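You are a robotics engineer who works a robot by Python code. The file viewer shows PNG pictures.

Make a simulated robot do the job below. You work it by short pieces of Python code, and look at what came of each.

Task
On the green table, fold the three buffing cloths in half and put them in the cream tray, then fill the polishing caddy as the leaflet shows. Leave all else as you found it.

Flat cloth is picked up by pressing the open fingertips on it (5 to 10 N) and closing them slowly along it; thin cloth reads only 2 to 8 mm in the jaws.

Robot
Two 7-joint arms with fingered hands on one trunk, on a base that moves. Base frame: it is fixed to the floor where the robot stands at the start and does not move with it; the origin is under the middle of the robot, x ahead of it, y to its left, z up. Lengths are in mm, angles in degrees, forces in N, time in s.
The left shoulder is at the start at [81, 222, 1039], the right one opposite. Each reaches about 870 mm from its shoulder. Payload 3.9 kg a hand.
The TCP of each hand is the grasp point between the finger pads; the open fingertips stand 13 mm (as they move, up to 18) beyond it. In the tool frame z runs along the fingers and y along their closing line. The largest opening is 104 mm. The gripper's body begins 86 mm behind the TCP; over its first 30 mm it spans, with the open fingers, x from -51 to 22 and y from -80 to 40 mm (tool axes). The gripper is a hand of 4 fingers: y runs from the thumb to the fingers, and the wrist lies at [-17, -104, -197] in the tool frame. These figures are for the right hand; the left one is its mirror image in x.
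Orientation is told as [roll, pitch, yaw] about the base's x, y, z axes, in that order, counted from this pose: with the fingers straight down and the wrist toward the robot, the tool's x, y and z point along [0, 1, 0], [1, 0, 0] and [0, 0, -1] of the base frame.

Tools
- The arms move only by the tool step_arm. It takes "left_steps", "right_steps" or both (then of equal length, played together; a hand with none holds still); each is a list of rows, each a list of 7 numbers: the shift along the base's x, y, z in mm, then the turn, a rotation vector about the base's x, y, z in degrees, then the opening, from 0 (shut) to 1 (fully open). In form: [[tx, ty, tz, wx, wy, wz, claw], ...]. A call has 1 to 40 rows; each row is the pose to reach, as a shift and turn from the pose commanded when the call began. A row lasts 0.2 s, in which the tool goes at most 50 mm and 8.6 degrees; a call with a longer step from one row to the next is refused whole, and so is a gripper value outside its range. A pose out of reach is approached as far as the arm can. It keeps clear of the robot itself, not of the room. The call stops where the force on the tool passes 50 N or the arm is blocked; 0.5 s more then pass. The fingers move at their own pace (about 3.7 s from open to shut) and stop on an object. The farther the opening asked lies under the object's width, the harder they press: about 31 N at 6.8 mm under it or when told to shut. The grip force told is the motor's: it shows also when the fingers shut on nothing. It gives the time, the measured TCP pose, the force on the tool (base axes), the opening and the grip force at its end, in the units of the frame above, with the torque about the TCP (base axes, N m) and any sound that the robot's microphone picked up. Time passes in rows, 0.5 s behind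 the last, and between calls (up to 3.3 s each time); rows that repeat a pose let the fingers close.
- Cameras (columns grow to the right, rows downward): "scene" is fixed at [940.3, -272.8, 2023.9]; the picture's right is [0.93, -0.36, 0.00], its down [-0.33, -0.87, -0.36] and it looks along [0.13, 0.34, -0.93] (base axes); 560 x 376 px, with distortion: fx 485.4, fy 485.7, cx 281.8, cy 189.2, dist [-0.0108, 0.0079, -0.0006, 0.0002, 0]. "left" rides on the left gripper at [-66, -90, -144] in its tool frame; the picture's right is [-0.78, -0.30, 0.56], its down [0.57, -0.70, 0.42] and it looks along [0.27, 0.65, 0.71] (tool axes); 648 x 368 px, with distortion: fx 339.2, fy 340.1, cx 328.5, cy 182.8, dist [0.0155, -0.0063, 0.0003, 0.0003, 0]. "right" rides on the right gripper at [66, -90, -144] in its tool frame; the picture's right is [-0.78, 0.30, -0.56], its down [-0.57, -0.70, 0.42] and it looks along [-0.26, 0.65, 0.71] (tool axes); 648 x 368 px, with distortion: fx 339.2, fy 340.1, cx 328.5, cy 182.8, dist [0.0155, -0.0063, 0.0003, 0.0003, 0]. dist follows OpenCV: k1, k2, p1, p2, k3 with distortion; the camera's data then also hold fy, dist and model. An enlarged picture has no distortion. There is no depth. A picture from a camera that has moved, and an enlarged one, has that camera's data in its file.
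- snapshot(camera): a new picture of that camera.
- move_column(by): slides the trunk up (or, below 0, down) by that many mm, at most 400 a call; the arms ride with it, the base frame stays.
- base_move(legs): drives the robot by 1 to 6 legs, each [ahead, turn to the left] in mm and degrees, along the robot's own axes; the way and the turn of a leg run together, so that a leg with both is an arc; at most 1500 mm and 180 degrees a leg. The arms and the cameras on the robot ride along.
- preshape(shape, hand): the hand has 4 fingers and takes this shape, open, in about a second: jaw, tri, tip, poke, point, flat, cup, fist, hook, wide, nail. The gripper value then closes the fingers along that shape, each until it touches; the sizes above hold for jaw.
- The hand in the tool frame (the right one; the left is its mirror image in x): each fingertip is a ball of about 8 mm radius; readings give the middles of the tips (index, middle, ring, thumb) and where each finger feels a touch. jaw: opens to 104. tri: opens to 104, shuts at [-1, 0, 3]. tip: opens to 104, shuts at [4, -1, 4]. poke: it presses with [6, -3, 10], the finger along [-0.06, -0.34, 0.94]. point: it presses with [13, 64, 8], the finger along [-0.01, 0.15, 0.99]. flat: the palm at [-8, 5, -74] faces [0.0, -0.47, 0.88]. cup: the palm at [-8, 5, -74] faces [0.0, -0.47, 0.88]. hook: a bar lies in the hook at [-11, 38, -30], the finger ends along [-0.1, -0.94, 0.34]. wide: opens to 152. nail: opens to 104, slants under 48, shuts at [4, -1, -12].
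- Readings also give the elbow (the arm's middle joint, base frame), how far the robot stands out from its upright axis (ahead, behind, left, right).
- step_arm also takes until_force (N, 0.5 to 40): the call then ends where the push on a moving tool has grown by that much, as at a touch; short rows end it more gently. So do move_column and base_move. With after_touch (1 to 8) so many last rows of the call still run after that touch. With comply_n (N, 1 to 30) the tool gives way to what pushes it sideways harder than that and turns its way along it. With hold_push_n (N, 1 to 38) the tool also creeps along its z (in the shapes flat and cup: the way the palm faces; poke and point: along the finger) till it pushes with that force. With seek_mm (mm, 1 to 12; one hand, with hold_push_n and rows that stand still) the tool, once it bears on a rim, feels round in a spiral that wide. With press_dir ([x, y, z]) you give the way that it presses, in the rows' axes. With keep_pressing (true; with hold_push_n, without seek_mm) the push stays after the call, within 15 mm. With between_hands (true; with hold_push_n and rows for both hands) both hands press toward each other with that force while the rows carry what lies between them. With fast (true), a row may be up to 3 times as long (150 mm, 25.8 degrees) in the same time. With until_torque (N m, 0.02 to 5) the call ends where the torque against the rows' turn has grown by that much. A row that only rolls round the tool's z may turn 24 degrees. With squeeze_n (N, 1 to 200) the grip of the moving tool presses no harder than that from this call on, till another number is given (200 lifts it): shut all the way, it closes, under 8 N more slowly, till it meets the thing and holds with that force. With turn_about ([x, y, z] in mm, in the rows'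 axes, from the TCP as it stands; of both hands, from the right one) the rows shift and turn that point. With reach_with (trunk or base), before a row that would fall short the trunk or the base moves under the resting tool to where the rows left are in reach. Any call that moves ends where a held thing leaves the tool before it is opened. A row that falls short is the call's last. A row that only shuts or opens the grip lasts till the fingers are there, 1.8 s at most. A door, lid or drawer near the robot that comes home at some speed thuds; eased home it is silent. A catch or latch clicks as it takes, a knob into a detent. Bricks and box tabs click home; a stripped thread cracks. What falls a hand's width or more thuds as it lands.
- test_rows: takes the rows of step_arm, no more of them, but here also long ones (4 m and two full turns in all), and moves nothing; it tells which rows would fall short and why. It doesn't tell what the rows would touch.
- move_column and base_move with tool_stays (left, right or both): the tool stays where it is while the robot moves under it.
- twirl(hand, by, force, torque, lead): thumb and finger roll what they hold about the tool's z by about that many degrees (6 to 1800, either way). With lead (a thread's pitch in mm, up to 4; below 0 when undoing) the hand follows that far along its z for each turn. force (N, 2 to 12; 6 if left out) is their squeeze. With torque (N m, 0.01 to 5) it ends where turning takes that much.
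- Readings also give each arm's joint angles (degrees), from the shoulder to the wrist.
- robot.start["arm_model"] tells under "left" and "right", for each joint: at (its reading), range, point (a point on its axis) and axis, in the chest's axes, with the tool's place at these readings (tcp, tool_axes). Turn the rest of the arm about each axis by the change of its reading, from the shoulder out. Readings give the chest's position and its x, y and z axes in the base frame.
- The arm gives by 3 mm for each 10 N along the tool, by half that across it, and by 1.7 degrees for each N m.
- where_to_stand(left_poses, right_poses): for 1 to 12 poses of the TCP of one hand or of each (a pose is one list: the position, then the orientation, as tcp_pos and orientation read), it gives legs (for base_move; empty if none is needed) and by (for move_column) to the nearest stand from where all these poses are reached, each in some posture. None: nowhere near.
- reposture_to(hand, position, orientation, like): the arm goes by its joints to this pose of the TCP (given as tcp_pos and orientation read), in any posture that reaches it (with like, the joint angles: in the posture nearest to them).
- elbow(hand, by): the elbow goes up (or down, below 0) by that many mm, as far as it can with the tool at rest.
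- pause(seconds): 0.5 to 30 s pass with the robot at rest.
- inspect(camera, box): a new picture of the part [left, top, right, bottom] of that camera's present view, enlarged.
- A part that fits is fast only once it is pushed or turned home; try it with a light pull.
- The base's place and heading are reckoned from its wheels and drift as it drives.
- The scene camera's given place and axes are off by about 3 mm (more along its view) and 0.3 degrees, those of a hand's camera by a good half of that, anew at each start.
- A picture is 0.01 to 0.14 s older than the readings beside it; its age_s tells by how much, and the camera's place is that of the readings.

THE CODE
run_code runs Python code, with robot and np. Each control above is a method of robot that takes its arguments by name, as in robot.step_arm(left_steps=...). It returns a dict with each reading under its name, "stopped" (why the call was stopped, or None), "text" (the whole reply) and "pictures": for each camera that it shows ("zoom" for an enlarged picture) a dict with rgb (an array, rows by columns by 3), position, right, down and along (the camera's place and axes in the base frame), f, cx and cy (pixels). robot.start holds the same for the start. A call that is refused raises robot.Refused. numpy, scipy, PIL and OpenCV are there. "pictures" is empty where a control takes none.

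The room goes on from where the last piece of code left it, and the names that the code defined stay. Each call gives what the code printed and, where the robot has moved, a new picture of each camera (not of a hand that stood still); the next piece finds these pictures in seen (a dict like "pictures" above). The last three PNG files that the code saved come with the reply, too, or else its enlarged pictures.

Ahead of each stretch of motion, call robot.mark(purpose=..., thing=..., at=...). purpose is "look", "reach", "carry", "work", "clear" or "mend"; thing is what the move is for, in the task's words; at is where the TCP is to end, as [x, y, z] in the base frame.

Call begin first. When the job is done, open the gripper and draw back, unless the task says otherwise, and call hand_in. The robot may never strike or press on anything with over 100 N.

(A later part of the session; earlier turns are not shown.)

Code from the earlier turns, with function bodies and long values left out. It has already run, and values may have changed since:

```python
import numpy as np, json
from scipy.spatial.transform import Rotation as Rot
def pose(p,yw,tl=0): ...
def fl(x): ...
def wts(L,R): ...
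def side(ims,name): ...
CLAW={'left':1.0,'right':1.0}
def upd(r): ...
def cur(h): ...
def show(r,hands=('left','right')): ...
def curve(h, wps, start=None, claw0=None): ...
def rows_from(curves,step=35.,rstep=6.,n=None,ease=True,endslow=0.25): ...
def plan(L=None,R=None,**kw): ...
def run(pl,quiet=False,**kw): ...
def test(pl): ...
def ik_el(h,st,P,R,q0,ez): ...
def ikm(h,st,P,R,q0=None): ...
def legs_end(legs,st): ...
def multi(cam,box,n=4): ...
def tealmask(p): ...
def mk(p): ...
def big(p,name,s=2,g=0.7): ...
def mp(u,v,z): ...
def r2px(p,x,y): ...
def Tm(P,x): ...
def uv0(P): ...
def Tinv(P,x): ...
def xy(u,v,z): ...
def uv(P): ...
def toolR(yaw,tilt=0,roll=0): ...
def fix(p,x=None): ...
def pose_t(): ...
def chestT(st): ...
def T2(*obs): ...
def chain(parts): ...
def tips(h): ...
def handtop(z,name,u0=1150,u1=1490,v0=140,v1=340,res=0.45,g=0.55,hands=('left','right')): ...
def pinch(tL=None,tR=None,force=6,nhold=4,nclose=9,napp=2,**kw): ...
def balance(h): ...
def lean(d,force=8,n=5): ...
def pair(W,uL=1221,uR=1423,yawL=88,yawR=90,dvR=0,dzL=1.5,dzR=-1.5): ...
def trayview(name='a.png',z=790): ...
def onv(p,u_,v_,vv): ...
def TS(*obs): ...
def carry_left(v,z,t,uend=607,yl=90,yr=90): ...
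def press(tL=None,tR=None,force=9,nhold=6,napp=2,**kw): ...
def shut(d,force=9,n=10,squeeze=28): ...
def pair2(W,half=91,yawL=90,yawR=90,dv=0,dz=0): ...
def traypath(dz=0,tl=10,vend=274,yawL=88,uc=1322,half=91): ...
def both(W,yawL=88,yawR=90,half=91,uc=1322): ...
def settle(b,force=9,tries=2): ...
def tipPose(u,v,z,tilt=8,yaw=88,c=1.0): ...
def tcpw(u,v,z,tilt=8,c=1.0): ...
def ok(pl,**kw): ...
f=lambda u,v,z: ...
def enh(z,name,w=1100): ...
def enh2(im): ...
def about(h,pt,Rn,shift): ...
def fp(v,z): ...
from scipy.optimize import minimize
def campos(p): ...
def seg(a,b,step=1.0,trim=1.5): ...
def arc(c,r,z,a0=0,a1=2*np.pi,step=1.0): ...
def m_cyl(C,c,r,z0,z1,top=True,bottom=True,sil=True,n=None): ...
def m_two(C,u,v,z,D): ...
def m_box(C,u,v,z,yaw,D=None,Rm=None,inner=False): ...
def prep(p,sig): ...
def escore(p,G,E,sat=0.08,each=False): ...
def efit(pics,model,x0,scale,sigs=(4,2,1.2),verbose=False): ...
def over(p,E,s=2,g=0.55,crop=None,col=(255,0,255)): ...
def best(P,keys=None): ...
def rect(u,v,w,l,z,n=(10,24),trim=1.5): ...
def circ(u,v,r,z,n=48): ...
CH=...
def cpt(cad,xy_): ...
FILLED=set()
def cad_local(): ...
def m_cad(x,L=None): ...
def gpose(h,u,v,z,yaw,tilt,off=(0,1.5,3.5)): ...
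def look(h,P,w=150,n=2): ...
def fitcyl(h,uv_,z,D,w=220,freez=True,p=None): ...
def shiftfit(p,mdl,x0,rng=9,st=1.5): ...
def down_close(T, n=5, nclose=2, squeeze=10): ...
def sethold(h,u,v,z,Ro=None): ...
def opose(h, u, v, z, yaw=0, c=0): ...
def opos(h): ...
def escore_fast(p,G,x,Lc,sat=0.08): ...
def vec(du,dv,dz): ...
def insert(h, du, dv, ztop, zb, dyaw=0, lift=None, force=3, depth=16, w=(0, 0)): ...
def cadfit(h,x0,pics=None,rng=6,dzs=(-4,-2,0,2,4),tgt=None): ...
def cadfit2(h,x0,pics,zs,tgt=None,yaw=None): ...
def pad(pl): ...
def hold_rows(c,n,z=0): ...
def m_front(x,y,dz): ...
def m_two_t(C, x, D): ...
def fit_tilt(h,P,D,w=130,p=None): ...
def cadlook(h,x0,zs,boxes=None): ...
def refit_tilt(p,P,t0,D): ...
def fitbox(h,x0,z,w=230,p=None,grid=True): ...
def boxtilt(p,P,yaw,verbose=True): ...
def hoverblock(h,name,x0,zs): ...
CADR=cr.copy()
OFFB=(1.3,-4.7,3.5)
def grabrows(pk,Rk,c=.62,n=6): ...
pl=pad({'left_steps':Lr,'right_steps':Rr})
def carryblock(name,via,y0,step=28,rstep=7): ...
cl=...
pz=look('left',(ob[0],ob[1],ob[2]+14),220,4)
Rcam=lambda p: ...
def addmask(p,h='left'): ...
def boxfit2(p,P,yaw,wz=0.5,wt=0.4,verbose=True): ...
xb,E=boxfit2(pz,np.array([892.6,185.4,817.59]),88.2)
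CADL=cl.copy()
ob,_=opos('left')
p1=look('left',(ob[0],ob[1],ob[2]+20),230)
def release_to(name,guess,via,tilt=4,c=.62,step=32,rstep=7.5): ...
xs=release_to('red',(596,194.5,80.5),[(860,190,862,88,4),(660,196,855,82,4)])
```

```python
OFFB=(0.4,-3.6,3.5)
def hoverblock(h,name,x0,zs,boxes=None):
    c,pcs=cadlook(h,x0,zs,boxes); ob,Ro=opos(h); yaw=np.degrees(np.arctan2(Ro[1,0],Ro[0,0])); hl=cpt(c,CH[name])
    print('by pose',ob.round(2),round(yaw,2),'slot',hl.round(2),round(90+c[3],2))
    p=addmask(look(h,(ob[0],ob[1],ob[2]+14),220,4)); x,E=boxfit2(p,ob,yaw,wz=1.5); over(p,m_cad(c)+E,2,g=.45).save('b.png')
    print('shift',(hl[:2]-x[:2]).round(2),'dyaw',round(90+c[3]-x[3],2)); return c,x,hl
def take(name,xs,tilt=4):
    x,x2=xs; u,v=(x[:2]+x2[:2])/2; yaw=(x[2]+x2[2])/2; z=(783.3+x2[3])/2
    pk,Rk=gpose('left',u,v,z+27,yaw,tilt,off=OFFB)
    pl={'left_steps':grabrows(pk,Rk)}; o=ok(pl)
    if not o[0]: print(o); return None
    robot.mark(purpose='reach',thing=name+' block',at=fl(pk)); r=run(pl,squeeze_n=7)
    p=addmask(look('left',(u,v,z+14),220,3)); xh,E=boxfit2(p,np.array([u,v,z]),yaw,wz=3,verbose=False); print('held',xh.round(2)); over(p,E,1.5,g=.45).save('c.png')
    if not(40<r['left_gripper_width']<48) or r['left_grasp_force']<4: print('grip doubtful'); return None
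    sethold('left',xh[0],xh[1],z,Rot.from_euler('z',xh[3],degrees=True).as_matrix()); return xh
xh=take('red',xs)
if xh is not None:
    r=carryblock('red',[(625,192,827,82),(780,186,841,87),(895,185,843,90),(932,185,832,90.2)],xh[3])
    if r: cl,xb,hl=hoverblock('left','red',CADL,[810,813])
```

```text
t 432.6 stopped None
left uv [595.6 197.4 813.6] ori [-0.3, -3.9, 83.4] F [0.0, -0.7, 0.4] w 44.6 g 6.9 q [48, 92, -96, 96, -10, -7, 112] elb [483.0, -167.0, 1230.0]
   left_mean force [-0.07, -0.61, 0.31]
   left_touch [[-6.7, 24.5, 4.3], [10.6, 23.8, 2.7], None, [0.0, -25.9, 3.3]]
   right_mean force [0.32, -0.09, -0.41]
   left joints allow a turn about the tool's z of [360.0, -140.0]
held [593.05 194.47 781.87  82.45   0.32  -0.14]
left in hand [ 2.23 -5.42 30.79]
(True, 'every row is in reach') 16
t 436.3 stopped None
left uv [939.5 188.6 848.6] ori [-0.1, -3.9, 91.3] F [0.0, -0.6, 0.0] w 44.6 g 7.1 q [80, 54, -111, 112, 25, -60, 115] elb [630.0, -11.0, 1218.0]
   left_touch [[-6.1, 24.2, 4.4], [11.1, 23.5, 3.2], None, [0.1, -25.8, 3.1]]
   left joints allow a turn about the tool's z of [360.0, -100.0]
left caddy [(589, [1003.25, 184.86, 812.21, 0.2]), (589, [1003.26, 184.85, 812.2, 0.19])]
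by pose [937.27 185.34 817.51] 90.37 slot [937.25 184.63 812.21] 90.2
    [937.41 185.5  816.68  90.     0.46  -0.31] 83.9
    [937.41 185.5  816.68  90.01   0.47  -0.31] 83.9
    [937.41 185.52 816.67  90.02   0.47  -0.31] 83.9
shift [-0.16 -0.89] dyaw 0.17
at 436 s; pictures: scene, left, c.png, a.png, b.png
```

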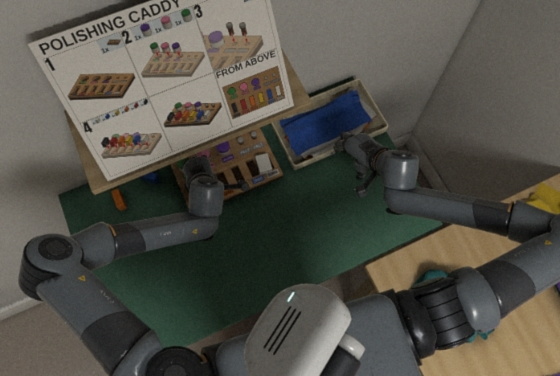

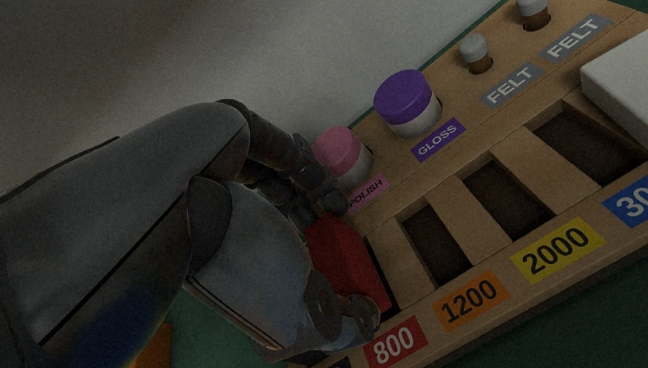

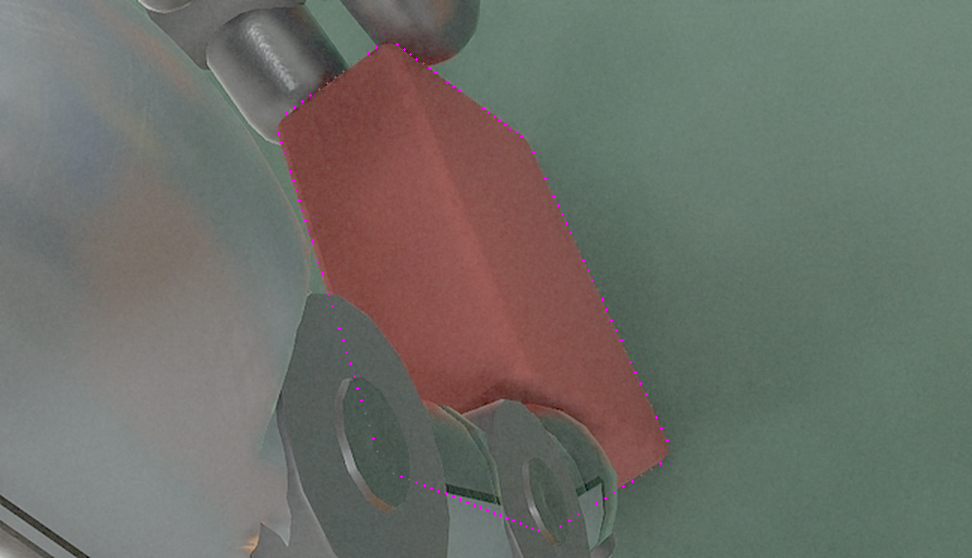

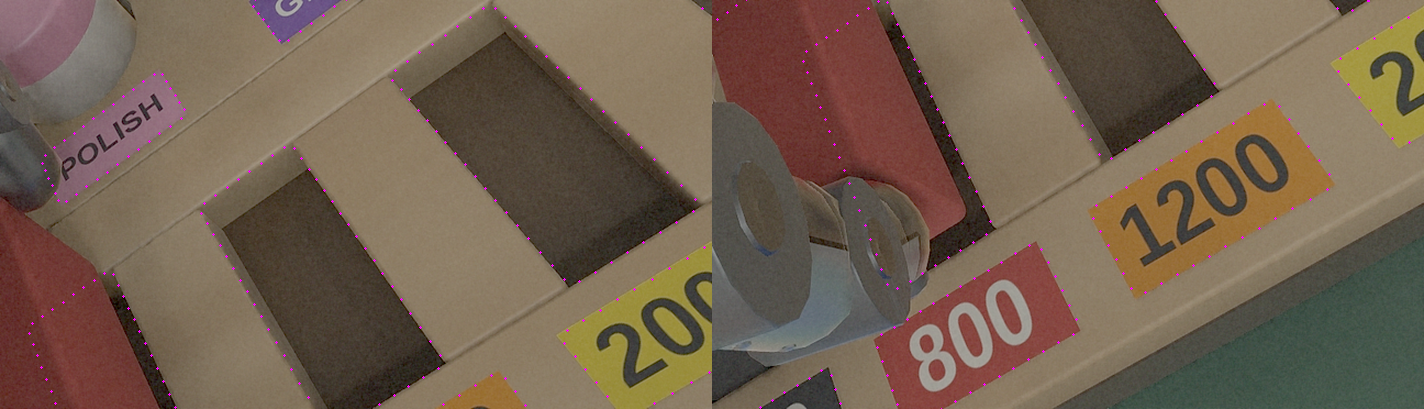

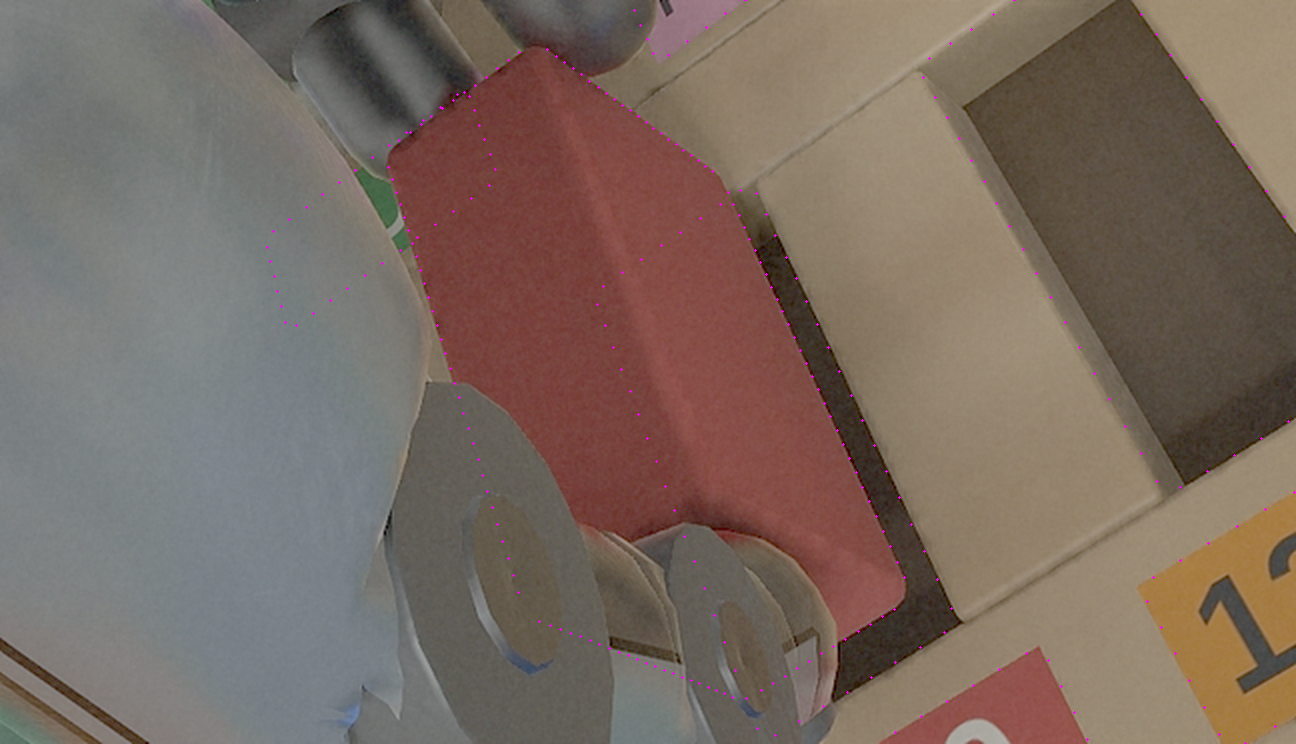

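```python
CADL=cl.copy()
r,sk=insert('left',-0.45,-0.45,812.21,817.4,dyaw=0.15,force=2.5)
if sk>9:
    FILLED.add('red')
    ob,_=opos('left'); p1=look('left',(ob[0],ob[1],ob[2]+20),230); over(p1,m_cad(cl),1.5,g=.45).save('a.png')
    xs=release_to('orange',(706,255.5,90.3),[(895,192,864,89,5),(750,240,856,90,5)],tilt=5)
```

```text
t 438.9 stopped stopped in row 11 (left hand): the force on the tool changed by as much as was asked; the commanded pose now lies on the row's line, as far along as the tool got
left uv [938.6 187.7 831.3] ori [-0.1, -3.9, 91.3] F [0.1, -0.7, 0.8] w 44.4 g 6.7 q [77, 52, -111, 110, 23, -59, 116] elb [633.0, -11.0, 1206.0]
   left_touch [[-6.1, 23.3, 3.5], [10.5, 23.7, 3.5], None, [1.1, -26.5, 2.4]]
   left joints allow a turn about the tool's z of [360.0, -100.0]
   stopped in row 11 (left hand) the force on the tool changed by as much as was asked; the commanded pose now lies on the row's line, as far along as the tool got
bottom now [936.33 184.48 800.21] sunk 12.0
(True, 'every row is in reach') 13
t 442.7 stopped None
left uv [706.5 259.1 844.9] ori [-0.2, -5.0, 93.3] F [0.1, -0.6, 0.1] w 63.8 g 0.0 q [75, 79, -115, 103, 17, -30, 106] elb [530.0, -90.0, 1243.0]
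   left joints allow a turn about the tool's z of [130.0, -130.0]
left box [705.97 255.87  90.42] 122 free [705.39 256.68  90.13 781.65] 128
at 443 s; pictures: scene, left, a.png, c.png
```

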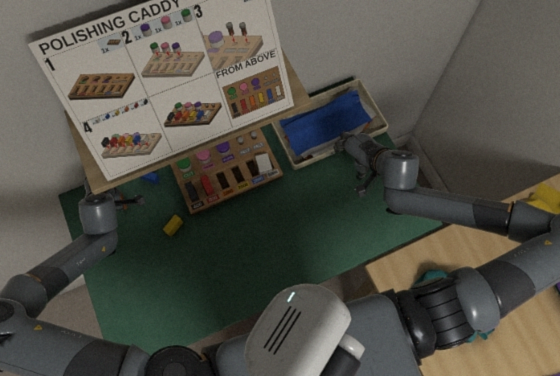

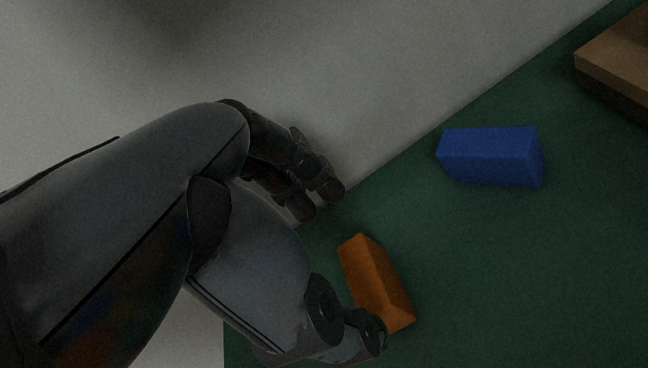

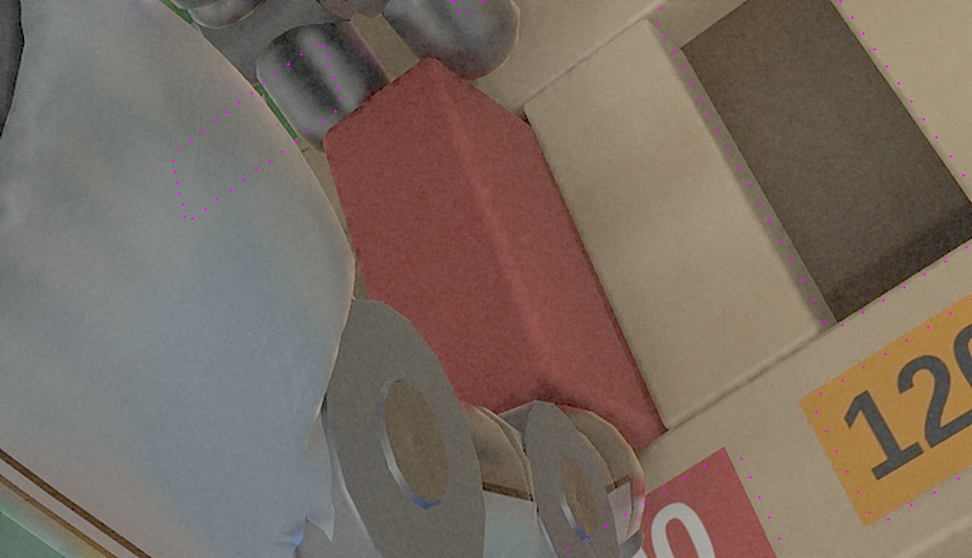

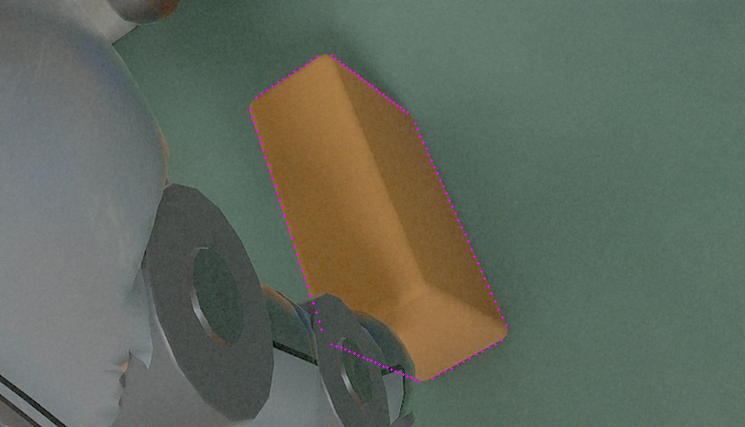

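```python
OFFB=(1.0,-3.6,3.5)
xh=take('orange',xs,tilt=5)
if xh is not None:
    r=carryblock('orange',[(728,238,824,90.5),(820,195,840,90.3),(938,185,843,90.2),(976,185,832,90.2)],xh[3])
    if r: cl,xb,hl=hoverblock('left','orange',CADL,[810,813])
```

```text
t 446.1 stopped None
left uv [706.3 259.4 813.4] ori [0.3, -5.2, 93.3] F [0.2, -0.6, 0.4] w 44.6 g 6.8 q [69, 76, -113, 98, 12, -30, 110] elb [535.0, -83.0, 1220.0]
   left_mean force [0.05, -0.57, 0.51]
   left_touch [[-7.3, 23.5, 2.8], [10.5, 24.6, 3.5], None, [0.5, -26.0, 3.4]]
   right_mean force [0.29, -0.12, -0.29]
   left joints allow a turn about the tool's z of [120.0, -130.0]
held [705.49 256.49 781.91  91.96  -0.42  -0.76]
left in hand [ 0.64 -5.68 30.54]
(True, 'every row is in reach') 14
t 449.3 stopped None
left uv [982.7 187.3 848. ] ori [0.3, -5.2, 91.5] F [0.1, -0.9, 0.1] w 44.4 g 7.0 q [79, 46, -109, 108, 26, -64, 116] elb [665.0, 1.0, 1206.0]
   left_touch [[-7.7, 24.8, 3.7], [11.4, 24.8, 2.2], None, [-0.3, -26.7, 2.5]]
   left joints allow a turn about the tool's z of [360.0, -100.0]
left caddy [(517, [1002.4, 184.57, 812.27, 0.27]), (517, [1002.4, 184.58, 812.26, 0.28])]
by pose [981.86 184.4  817.08] 90.16 slot [980.4  184.47 812.27] 90.27
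    [981.4  184.87 816.12  89.82  -0.54  -0.77] 90.3
    [981.41 184.87 816.12  89.82  -0.54  -0.77] 90.3
    [981.41 184.87 816.12  89.83  -0.53  -0.78] 90.3
shift [-1.  -0.4] dyaw 0.45
at 449 s; pictures: scene, left, c.png, a.png, b.png
```

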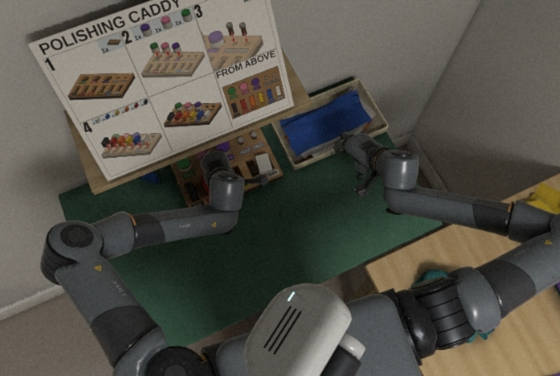

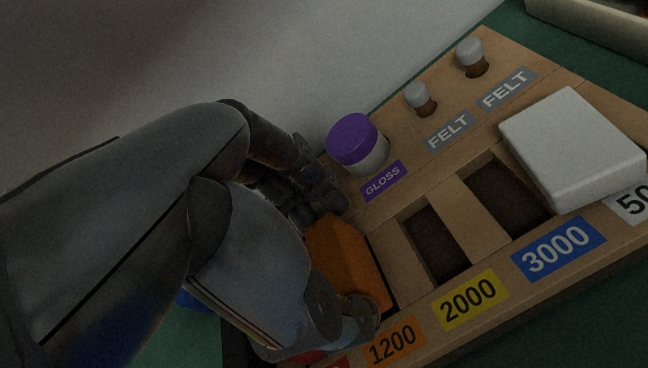

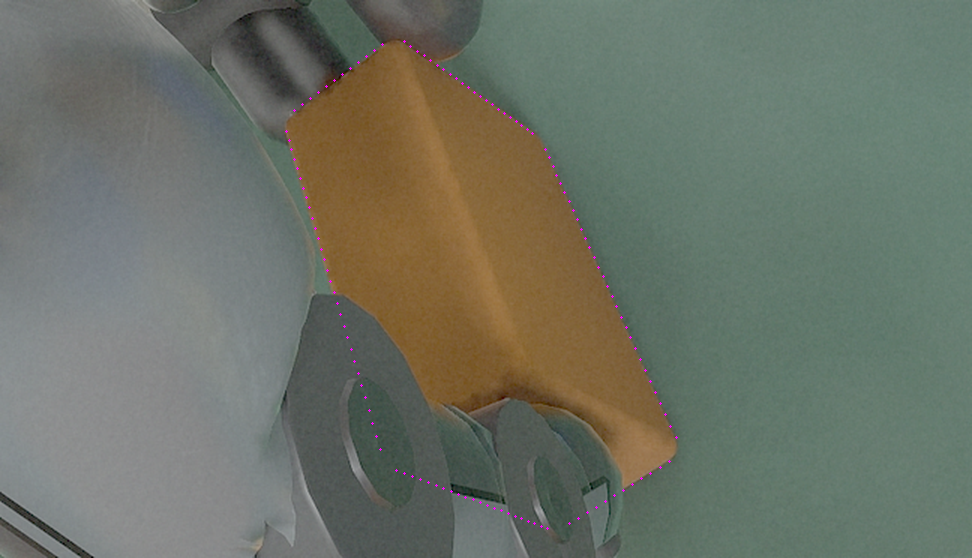

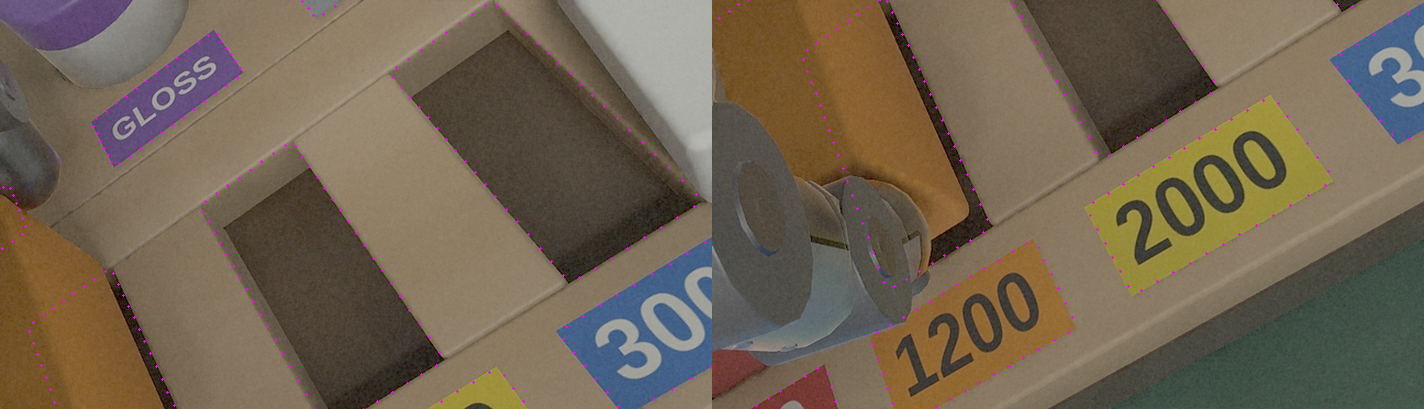

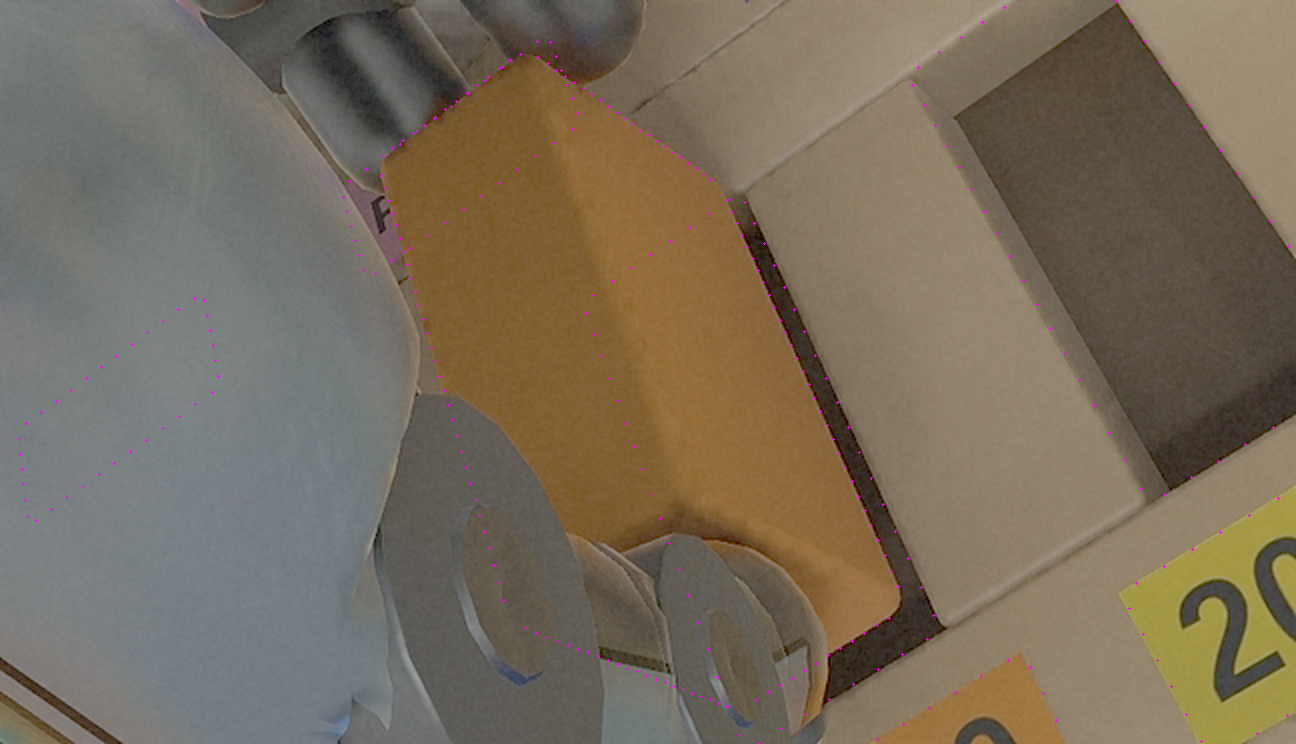

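```python
CADL=cl.copy()
r,sk=insert('left',-1.3,0.05,812.27,817.0,dyaw=0.45,force=2.5)
if sk>9:
    FILLED.add('orange')
    ob,_=opos('left'); p1=look('left',(ob[0],ob[1],ob[2]+20),230); over(p1,m_cad(cl),1.5,g=.45).save('a.png')
    xs=release_to('yellow',(812.9,126,29.5),[(945,172,866,78,5),(845,135,862,42,4)],tilt=4,c=.59)
```

```text
t 452.0 stopped stopped in row 11 (left hand): the force on the tool changed by as much as was asked; the commanded pose now lies on the row's line, as far along as the tool got
left uv [981.5 187.7 830.9] ori [0.3, -5.2, 92.0] F [0.0, -0.6, 1.3] w 44.6 g 7.1 q [77, 45, -109, 106, 25, -64, 117] elb [668.0, 1.0, 1193.0]
   left_touch [[-8.0, 24.4, 3.1], [11.3, 24.4, 2.3], None, [-0.4, -25.6, 3.0]]
   left joints allow a turn about the tool's z of [360.0, -100.0]
   stopped in row 11 (left hand) the force on the tool changed by as much as was asked; the commanded pose now lies on the row's line, as far along as the tool got
bottom now [980.61 184.86 799.98] sunk 12.3
(True, 'every row is in reach') 14
t 456.1 stopped None
left uv [816.  126.7 844.8] ori [-0.1, -3.8, 32.3] F [0.1, -0.5, 0.1] w 60.7 g 0.1 q [78, 83, -122, 112, 0, 5, 75] elb [520.0, -104.0, 1260.0]
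   left joints allow a turn about the tool's z of [360.0, -150.0]
left box [809.02 125.48  29.39] 155 free [809.28 126.06  29.29 782.18] 159
at 456 s; pictures: scene, left, a.png, c.png
```

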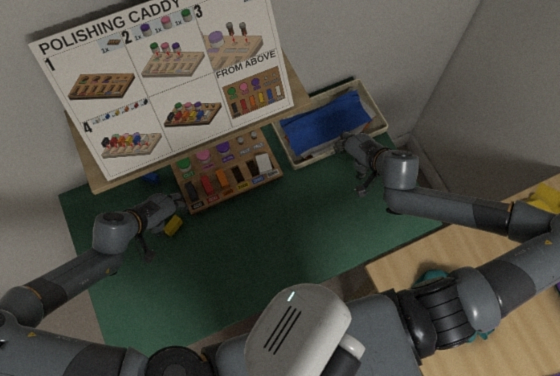

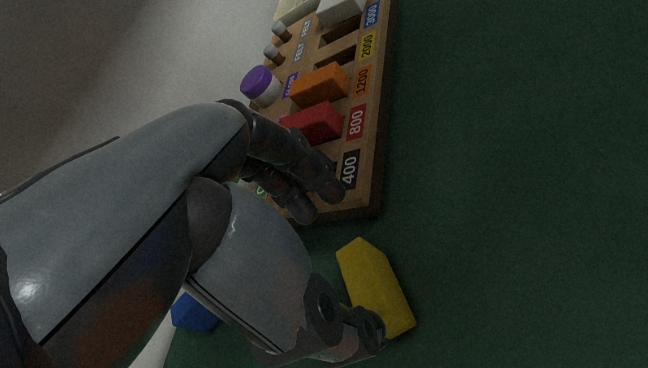

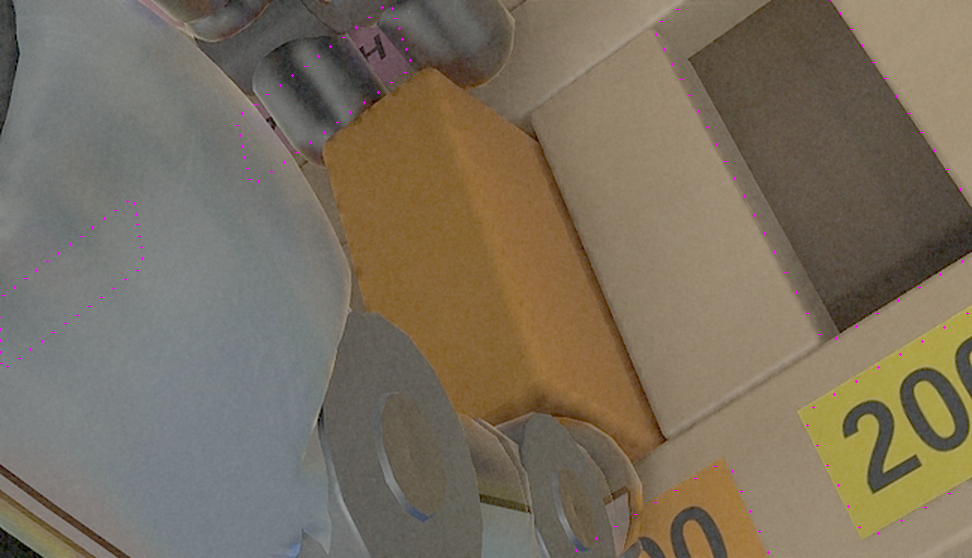

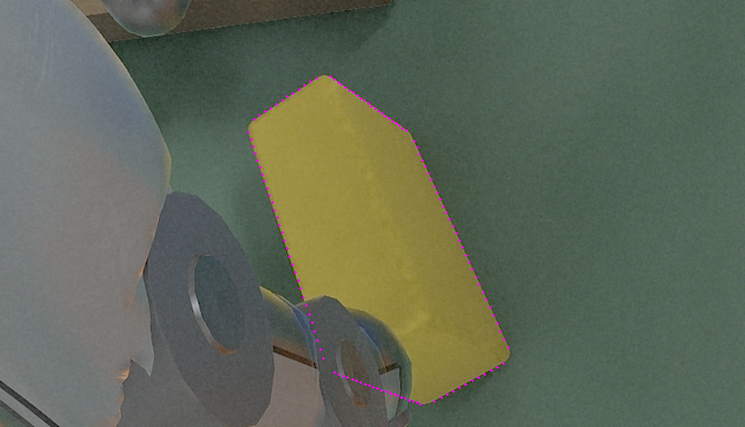

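```python
_gr=grabrows
def grabrows(pk,Rk,c=None,n=6): return _gr(pk,Rk,CLAW['left'],n)
xh=take('yellow',xs,tilt=4)
if xh is not None:
    r=carryblock('yellow',[(822,127,830,36),(900,140,843,60),(992,170,844,85),(1021,184,832,90.2)],xh[3])
    if r: cl,xb,hl=hoverblock('left','yellow',CADL,[810,813])
```

```text
t 459.3 stopped None
left uv [812.6 126.9 813.6] ori [0.1, -4.1, 32.4] F [0.0, -0.8, 0.2] w 45.1 g 7.6 q [67, 81, -113, 108, 1, 4, 70] elb [518.0, -104.0, 1230.0]
   left_mean force [0.04, -0.72, 0.35]
   left_touch [[-6.4, 25.3, 3.8], [11.2, 23.2, 3.2], None, [0.2, -26.2, 3.3]]
   right_mean force [0.41, -0.21, -0.33]
   left joints allow a turn about the tool's z of [310.0, -160.0]
held [809.57 126.93 781.89  30.53   0.5   -1.34]
left in hand [ 1.43 -4.85 30.59]
(True, 'every row is in reach') 13
t 462.4 stopped None
left uv [1025.7  186.8  848.2] ori [-0.1, -4.3, 92.3] F [0.0, -0.5, 0.4] w 44.9 g 6.7 q [81, 38, -108, 103, 32, -65, 116] elb [704.0, 10.0, 1202.0]
   left_touch [[-7.1, 25.1, 4.2], [11.5, 24.3, 3.2], None, [0.1, -25.9, 3.3]]
   left joints allow a turn about the tool's z of [160.0, -120.0]
left caddy [(370, [1002.69, 184.85, 812.41, 0.19]), (370, [1002.66, 184.84, 812.42, 0.2])]
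by pose [1024.27  184.23  817.33] 90.41 slot [1024.69  184.92  812.41] 90.19
    [1024.63  184.29  816.27   90.54    0.5    -1.13] 103.8
    [1024.63  184.3   816.26   90.55    0.5    -1.13] 103.8
    [1024.63  184.3   816.26   90.55    0.5    -1.13] 103.8
shift [0.06 0.63] dyaw -0.35
at 462 s; pictures: scene, left, c.png, a.png, b.png
```

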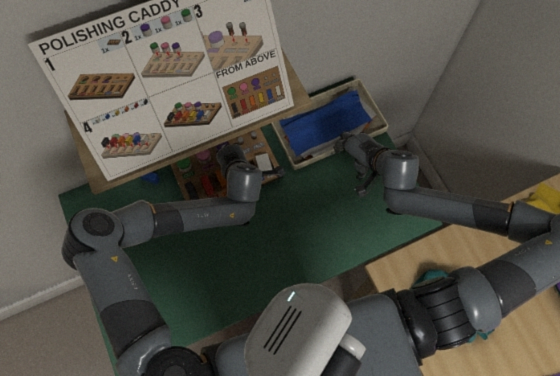

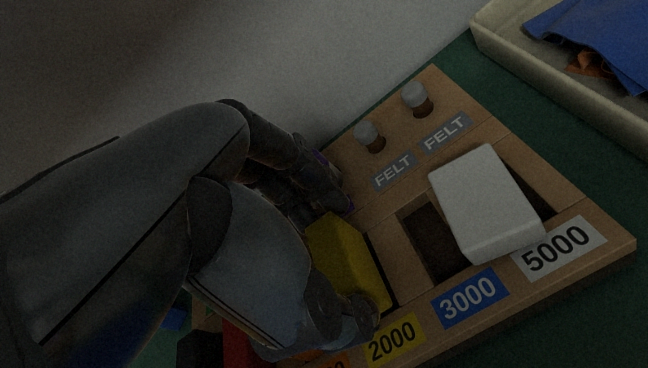

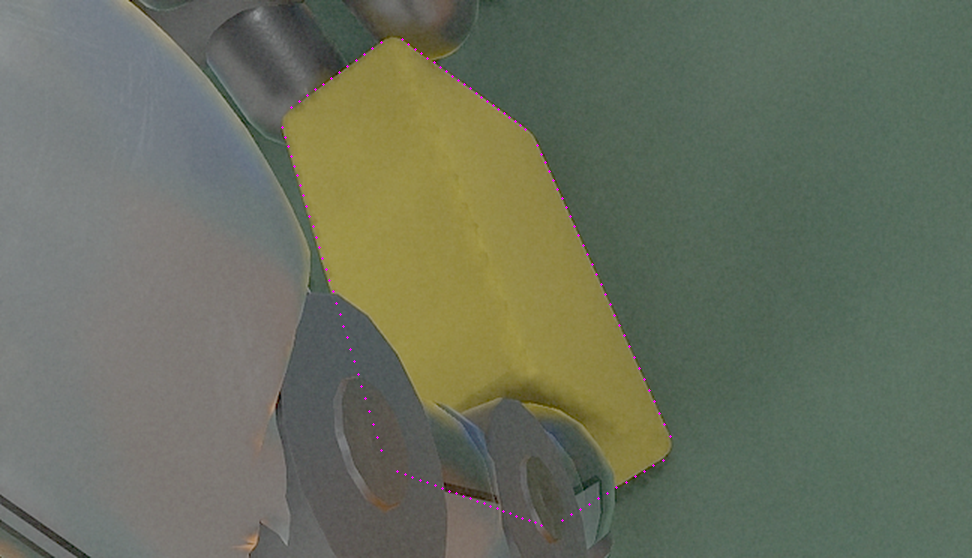

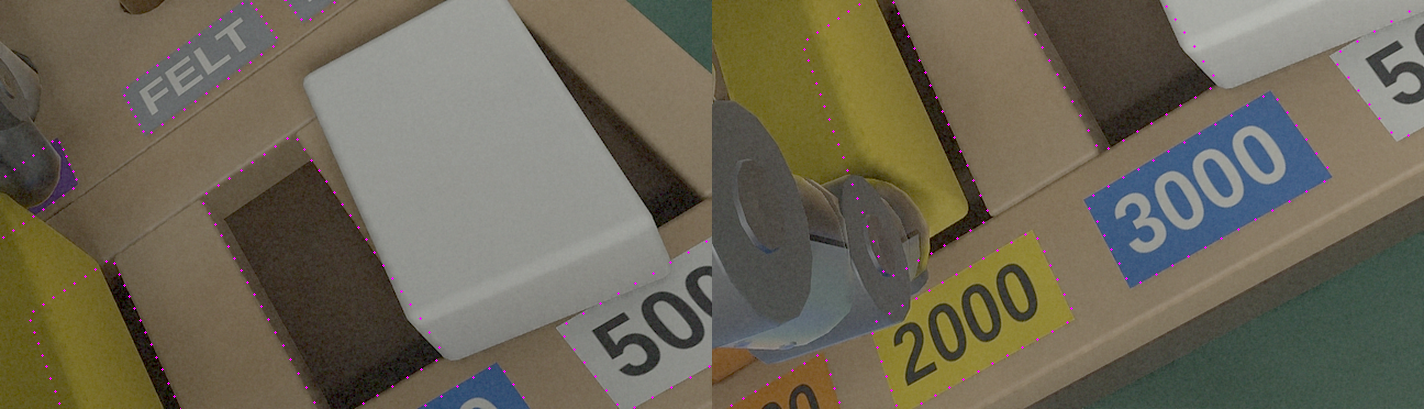

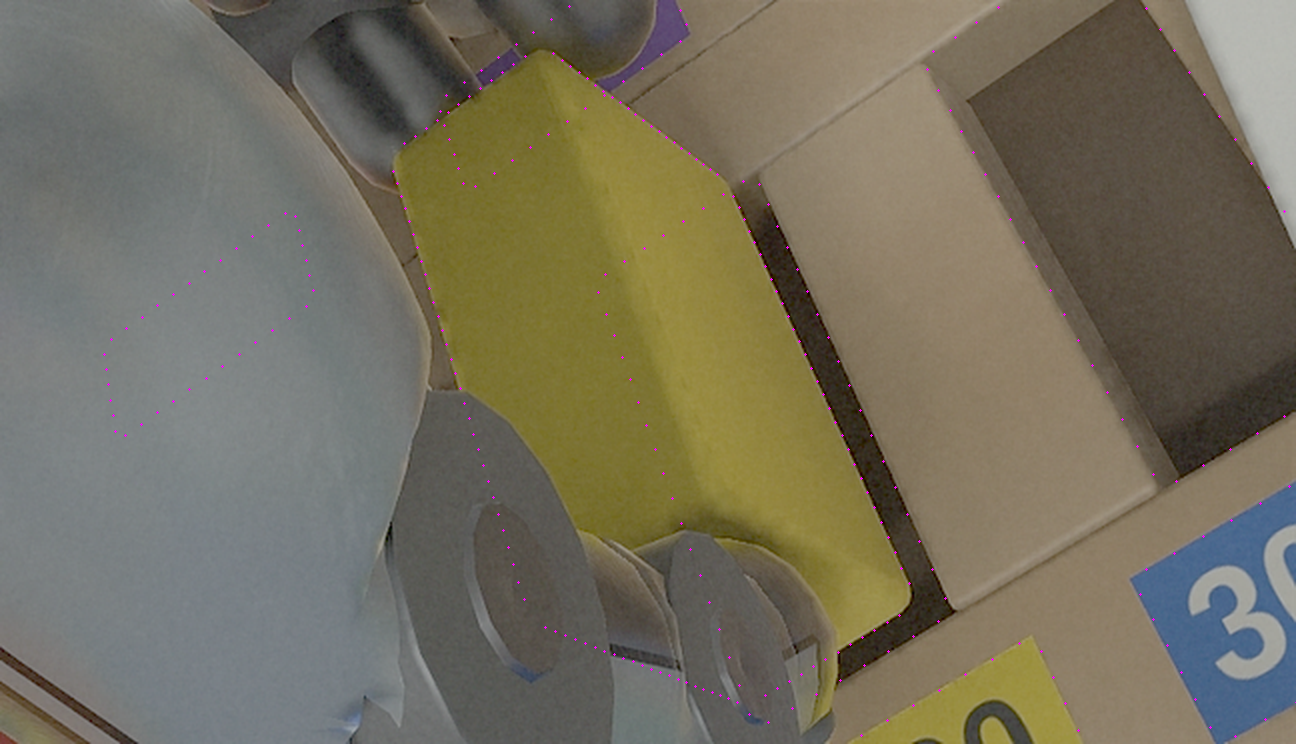

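```python
CADL=cl.copy()
robot.mark(purpose='carry',thing='yellow block',at=fl(xy(1025.5,187.7,831.5)))
r,sk=insert('left',-0.25,1.0,812.41,817.2,dyaw=-0.35,force=2.5)
FILLED.discard('white')
if sk>9: FILLED.add('yellow')
print(FILLED,CH)
```

```text
t 465.0 stopped stopped in row 11 (left hand): the force on the tool changed by as much as was asked; the commanded pose now lies on the row's line, as far along as the tool got
left uv [1026.5  188.   831.2] ori [-0.1, -4.3, 91.7] F [-0.4, -0.8, 0.7] w 44.9 g 6.9 q [79, 37, -108, 100, 30, -64, 116] elb [706.0, 9.0, 1190.0]
   left_touch [[-7.0, 25.6, 3.6], [11.0, 24.2, 2.5], None, [0.8, -25.7, 2.8]]
   left joints allow a turn about the tool's z of [150.0, -120.0]
   stopped in row 11 (left hand) the force on the tool changed by as much as was asked; the commanded pose now lies on the row's line, as far along as the tool got
bottom now [1025.11  185.5   800.33] sunk 12.1
{'yellow', 'purple', 'green', 'red', 'orange', 'pink', 'black', 'bob1', 'bob2'} {'black': (-110, 0), 'red': (-66, 0), 'orange': (-22, 0), 'yellow': (22, 0), 'blue': (66, 0), 'white': (110, 0), 'green': (-100.1, 84.2), 'pink': (-42.1, 84.2), 'purple': (16.0, 84.2), 'bob1': (68.1, 84.2), 'bob2': (108.1, 84.2)}
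at 465 s; pictures: scene, left
```

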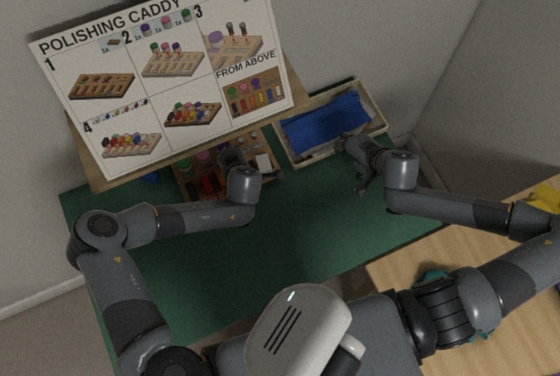

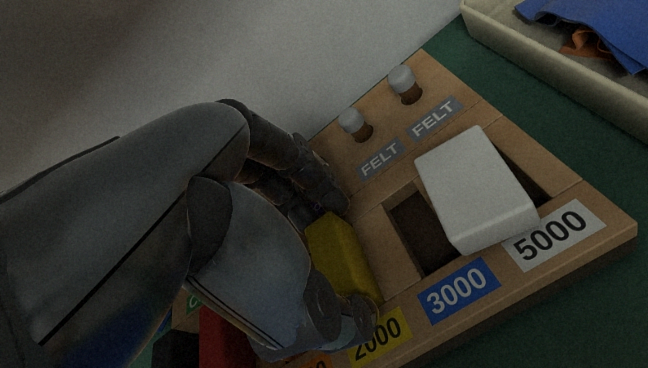

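```python
DF=dict(L=48.95,W=35,H=18.9)
pL=look('left',(1092,185,822),260,3)
C=campos(pL); print('cam',C.round(1))
mdl=lambda C,x:m_box(C,x[0],x[1],812.3,x[2],D=DF)
best=None
for y0 in (75,85,95,105):
    x0=shiftfit(pL,mdl,[1092,185,y0])
    x,s=efit([pL],mdl,x0,[.7,.7,1],sigs=(3,1.5)); print(np.round(x0,1),x.round(2),round(s))
    if best is None or s>best[1]: best=(x,s)
xw=best[0]
over(pL,mdl(C,xw)+m_cad(CADL),1.5,g=.6).save('a.png')
pR=look('right',(1092,188,818),200,3); CR=campos(pR); print('cam',CR.round(1))
mdlR=lambda C,x:m_box(C,x[0],x[1],807.7,x[2],D=DF)
over(pR,mdlR(CR,xw+np.array([1.4,3.8,0]))+m_cad(CADR),1.5,g=.6).save('b.png')
```

```text
cam [1090.1   86.7  967.4]
[1101.  179.   75.] [1100.24  179.72   81.11] 204
[1099.5  180.5   85. ] [1100.25  179.73   81.13] 204
[1095.   180.5   95. ] [1100.25  179.73   81.11] 204
[1092.  179.  105.] [1100.24  179.72   81.12] 204
cam [1234.2  -50.7 1028.9]
at 465 s; pictures: a.png, b.png
```

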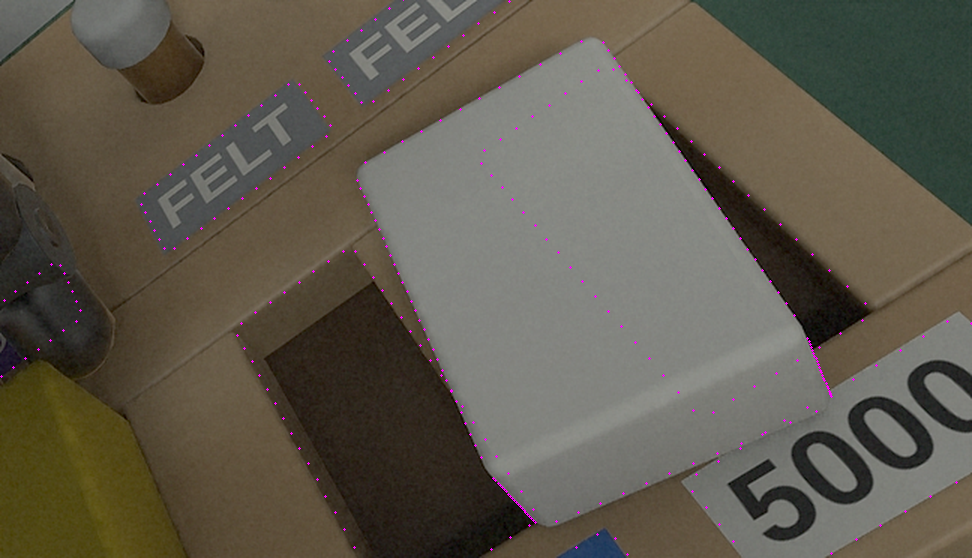

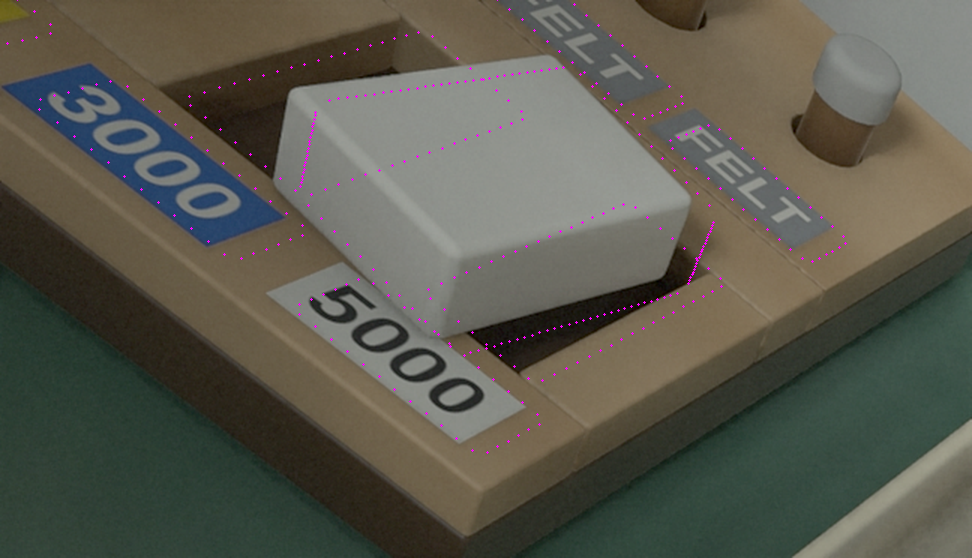

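```python
ST=(957,-396,81.85,1214)
seeds=[np.array(s,float) for s in ([11,89,-45,131,22,-36,66],[-8,38,-40,134,-2,-74,44],[45,25,-40,90,15,-85,45],[70,60,-80,100,30,-40,90],[81,51,-56,95,-117,85,-121],[60,90,-90,110,0,10,60])]
def ikbest(h,P,R):
    out=[]
    for s in seeds:
        m,q,e=ikm(h,ST,P,R,s); out.append((round(m,1),q.round().astype(int).tolist(),np.round(e).astype(int).tolist()))
    out.sort(key=lambda a:-a[0]); return out
for roll in (45,30,15,0,-15,-30,-45,-60,-70):
    for tilt in (0,):
        o=ikbest('right',xy(1106,187,822),toolR(86,tilt,roll)); print(roll,tilt,o[0],o[2])
```

```text
45 0 (np.float64(48.8), [42, 55, -76, 93, 28, -7, 95], [1409, -204, 1093]) (np.float64(48.5), [14, 26, -26, 95, 50, -43, 33], [1309, -274, 962])
30 0 (np.float64(46.2), [17, 26, -32, 98, 32, -51, 43], [1310, -261, 968]) (np.float64(46.0), [50, 55, -83, 98, 24, -23, 98], [1407, -181, 1120])
15 0 (np.float64(45.9), [23, 28, -41, 98, 19, -60, 51], [1316, -236, 981]) (np.float64(43.5), [43, 48, -70, 100, 26, -47, 79], [1386, -183, 1081])
0 0 (np.float64(45.3), [29, 28, -50, 96, 11, -70, 55], [1311, -206, 995]) (np.float64(44.5), [52, 44, -79, 99, 24, -60, 80], [1366, -148, 1100])
-15 0 (np.float64(43.9), [65, 39, -92, 96, 27, -71, 83], [1333, -106, 1133]) (np.float64(42.9), [62, 39, -89, 96, 26, -72, 81], [1334, -110, 1123])
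-30 0 (np.float64(34.2), [73, 30, -102, 90, 32, -81, 82], [1285, -76, 1150]) (np.float64(30.9), [65, 30, -93, 89, 25, -84, 76], [1292, -91, 1118])
-45 0 (np.float64(25.5), [76, 20, -108, 81, 36, -90, 78], [1234, -63, 1147]) (np.float64(25.5), [76, 20, -108, 81, 36, -89, 78], [1233, -63, 1148])
-60 0 (np.float64(21.2), [83, 4, -109, 52, -138, 90, -124], [1147, -58, 1162]) (np.float64(19.5), [41, 0, -64, 54, -25, -96, 40], [1168, -154, 1001])
-70 0 (np.float64(16.1), [74, 1, -120, 57, 39, -99, 65], [1147, -75, 1111]) (np.float64(15.5), [46, -3, -73, 43, -22, -98, 41], [1145, -143, 1014])
at 465 s; pictures: none, as the robot has not moved
```

```python
RP=26
def wpose(u,v,zc,yaw,a0=6.5,b0=14.0,roll=RP,off=(0,-2.5,3.5)):
    s,c_=np.sin(np.radians(yaw)),np.cos(np.radians(yaw)); Rm=toolR(yaw,0,roll)
    return xy(u+a0*s,v-a0*c_,zc+b0)-Rm@np.array(off,float),Rm
pw,Rw=wpose(1100.2+1.4,179.7+3.8,807.7,81.0)
print(uv(pw), Rw[:,2])
p,Rc=cur('left')
pk,Rk=gpose('left',801,287.5,810.3,134.4,7,off=OFFB)
L=[(p+[0,0,28],Rc,.62),(xy(935,186,874),toolR(100,2),.62),(xy(845,205,860),toolR(118,7),.62),(xy(808,252,846),toolR(131,7),.62),(pk+[0,0,31],Rk,.62)]
Rr=[(xy(1215,125,885),toolR(88,3,14),.66),(pw+[0,0,10]-Rw[:,2]*22,Rw,.64)]
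plL=plan(L,None,step=30,rstep=7); n=len(plL['left_steps'])
pl=plan(L,Rr,n=n)
pl['left_steps']=[fl([0,0,z,0,0,0,.62]) for z in (0,0,3)]+pl['left_steps']
pl['right_steps']=[fl([0,0,0,0,0,0,.7])]*3+pl['right_steps']
print(n,ok(pl))
for a,b in zip(pl['left_steps'],pl['right_steps']): print(uv(p+np.array(a[:3])).round(0),uv(cur('right')[0]+np.array(b[:3])).round(0),np.round(a[3:],1),np.round(b[3:],1))
```

```text
[1109.9  184.7  824.8] [-0.43592955  0.0462027  -0.89879405]
Traceback (most recent call last):
  File "code189", line 12, in <module>
    pl=plan(L,Rr,n=n)
  File "code12", line 49, in plan
    rs=rows_from([curve(h,w) for h,w in hs],**kw)
  File "code12", line 32, in rows_from
    seg=np.max([np.maximum(np.linalg.norm(np.diff(c[:,:3],axis=0),axis=1)/step,np.linalg.norm(np.diff(c[:,3:6],axis=0),axis=1)/rstep) for c in curves],0)
ValueError: setting an array element with a sequence. The requested array has an inhomogeneous shape after 1 dimensions. The detected shape was (2,) + inhomogeneous part.
at 465 s; pictures: none, as the robot has not moved
```

```python
plR=plan(None,Rr,n=n)
pl={'left_steps':[fl([0,0,z,0,0,0,.62]) for z in (0,0,3)]+plL['left_steps'],'right_steps':[fl([0,0,0,0,0,0,.7])]*3+plR['right_steps']}
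print(n,len(plR['right_steps']),ok(pl))
for a,b in zip(pl['left_steps'],pl['right_steps']): print(uv(p+np.array(a[:3])).round(0),uv(cur('right')[0]+np.array(b[:3])).round(0),np.round(a[3:],2),np.round(b[3:],2))
```

```text
13 13 (True, 'every row is in reach')
[1026.  188.  831.] [1290.   60.  895.] [0.   0.   0.   0.62] [0.  0.  0.  0.7]
[1026.  188.  831.] [1290.   60.  895.] [0.   0.   0.   0.62] [0.  0.  0.  0.7]
[1026.  188.  834.] [1290.   60.  895.] [0.   0.   0.   0.62] [0.  0.  0.  0.7]
[1026.  188.  845.] [1283.   66.  895.] [0.   0.   0.   0.33] [-0.5   1.37 -0.55  0.7 ]
[1016.  187.  866.] [1270.   79.  894.] [-0.38 -0.03  1.19  0.62] [-1.45  4.05 -1.66  0.69]
[989. 186. 871.] [1256.   92.  892.] [-1.25 -0.11  4.3   0.62] [-2.35  6.65 -2.76  0.68]
[961. 186. 873.] [1242.  104.  890.] [-1.96 -0.17  7.65  0.62] [-3.16  9.16 -3.86  0.67]
[934. 186. 874.] [1228.  116.  887.] [-2.3  -0.19 11.44  0.62] [-3.86 11.58 -4.95  0.66]
[906. 189. 872.] [1213.  126.  885.] [-1.24 -0.   16.01  0.62] [-4.43 13.89 -6.04  0.66]
[880. 194. 868.] [1198.  137.  881.] [ 0.73  0.37 21.15  0.62] [-4.94 16.1  -7.12  0.66]
[854. 202. 862.] [1183.  147.  877.] [ 2.4   0.76 26.96  0.62] [-5.4  18.22 -8.19  0.65]
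[832. 214. 856.] [1168.  157.  872.] [ 2.58  0.98 33.37  0.62] [-5.82 20.24 -9.23  0.65]
[816. 236. 848.] [1152.  166.  867.] [ 2.53  1.1  39.24  0.62] [ -6.17  22.15 -10.26   0.64]
[805. 261. 846.] [1137.  174.  861.] [ 2.5   1.19 43.36  0.62] [ -6.45  23.96 -11.28   0.64]
[800. 281. 845.] [1125.  180.  857.] [ 2.48  1.23 45.18  0.62] [ -6.6   25.24 -12.03   0.64]
[800. 290. 845.] [1120.  183.  855.] [ 2.48  1.24 45.65  0.62] [ -6.64  25.82 -12.37   0.64]
at 465 s; pictures: scene
```

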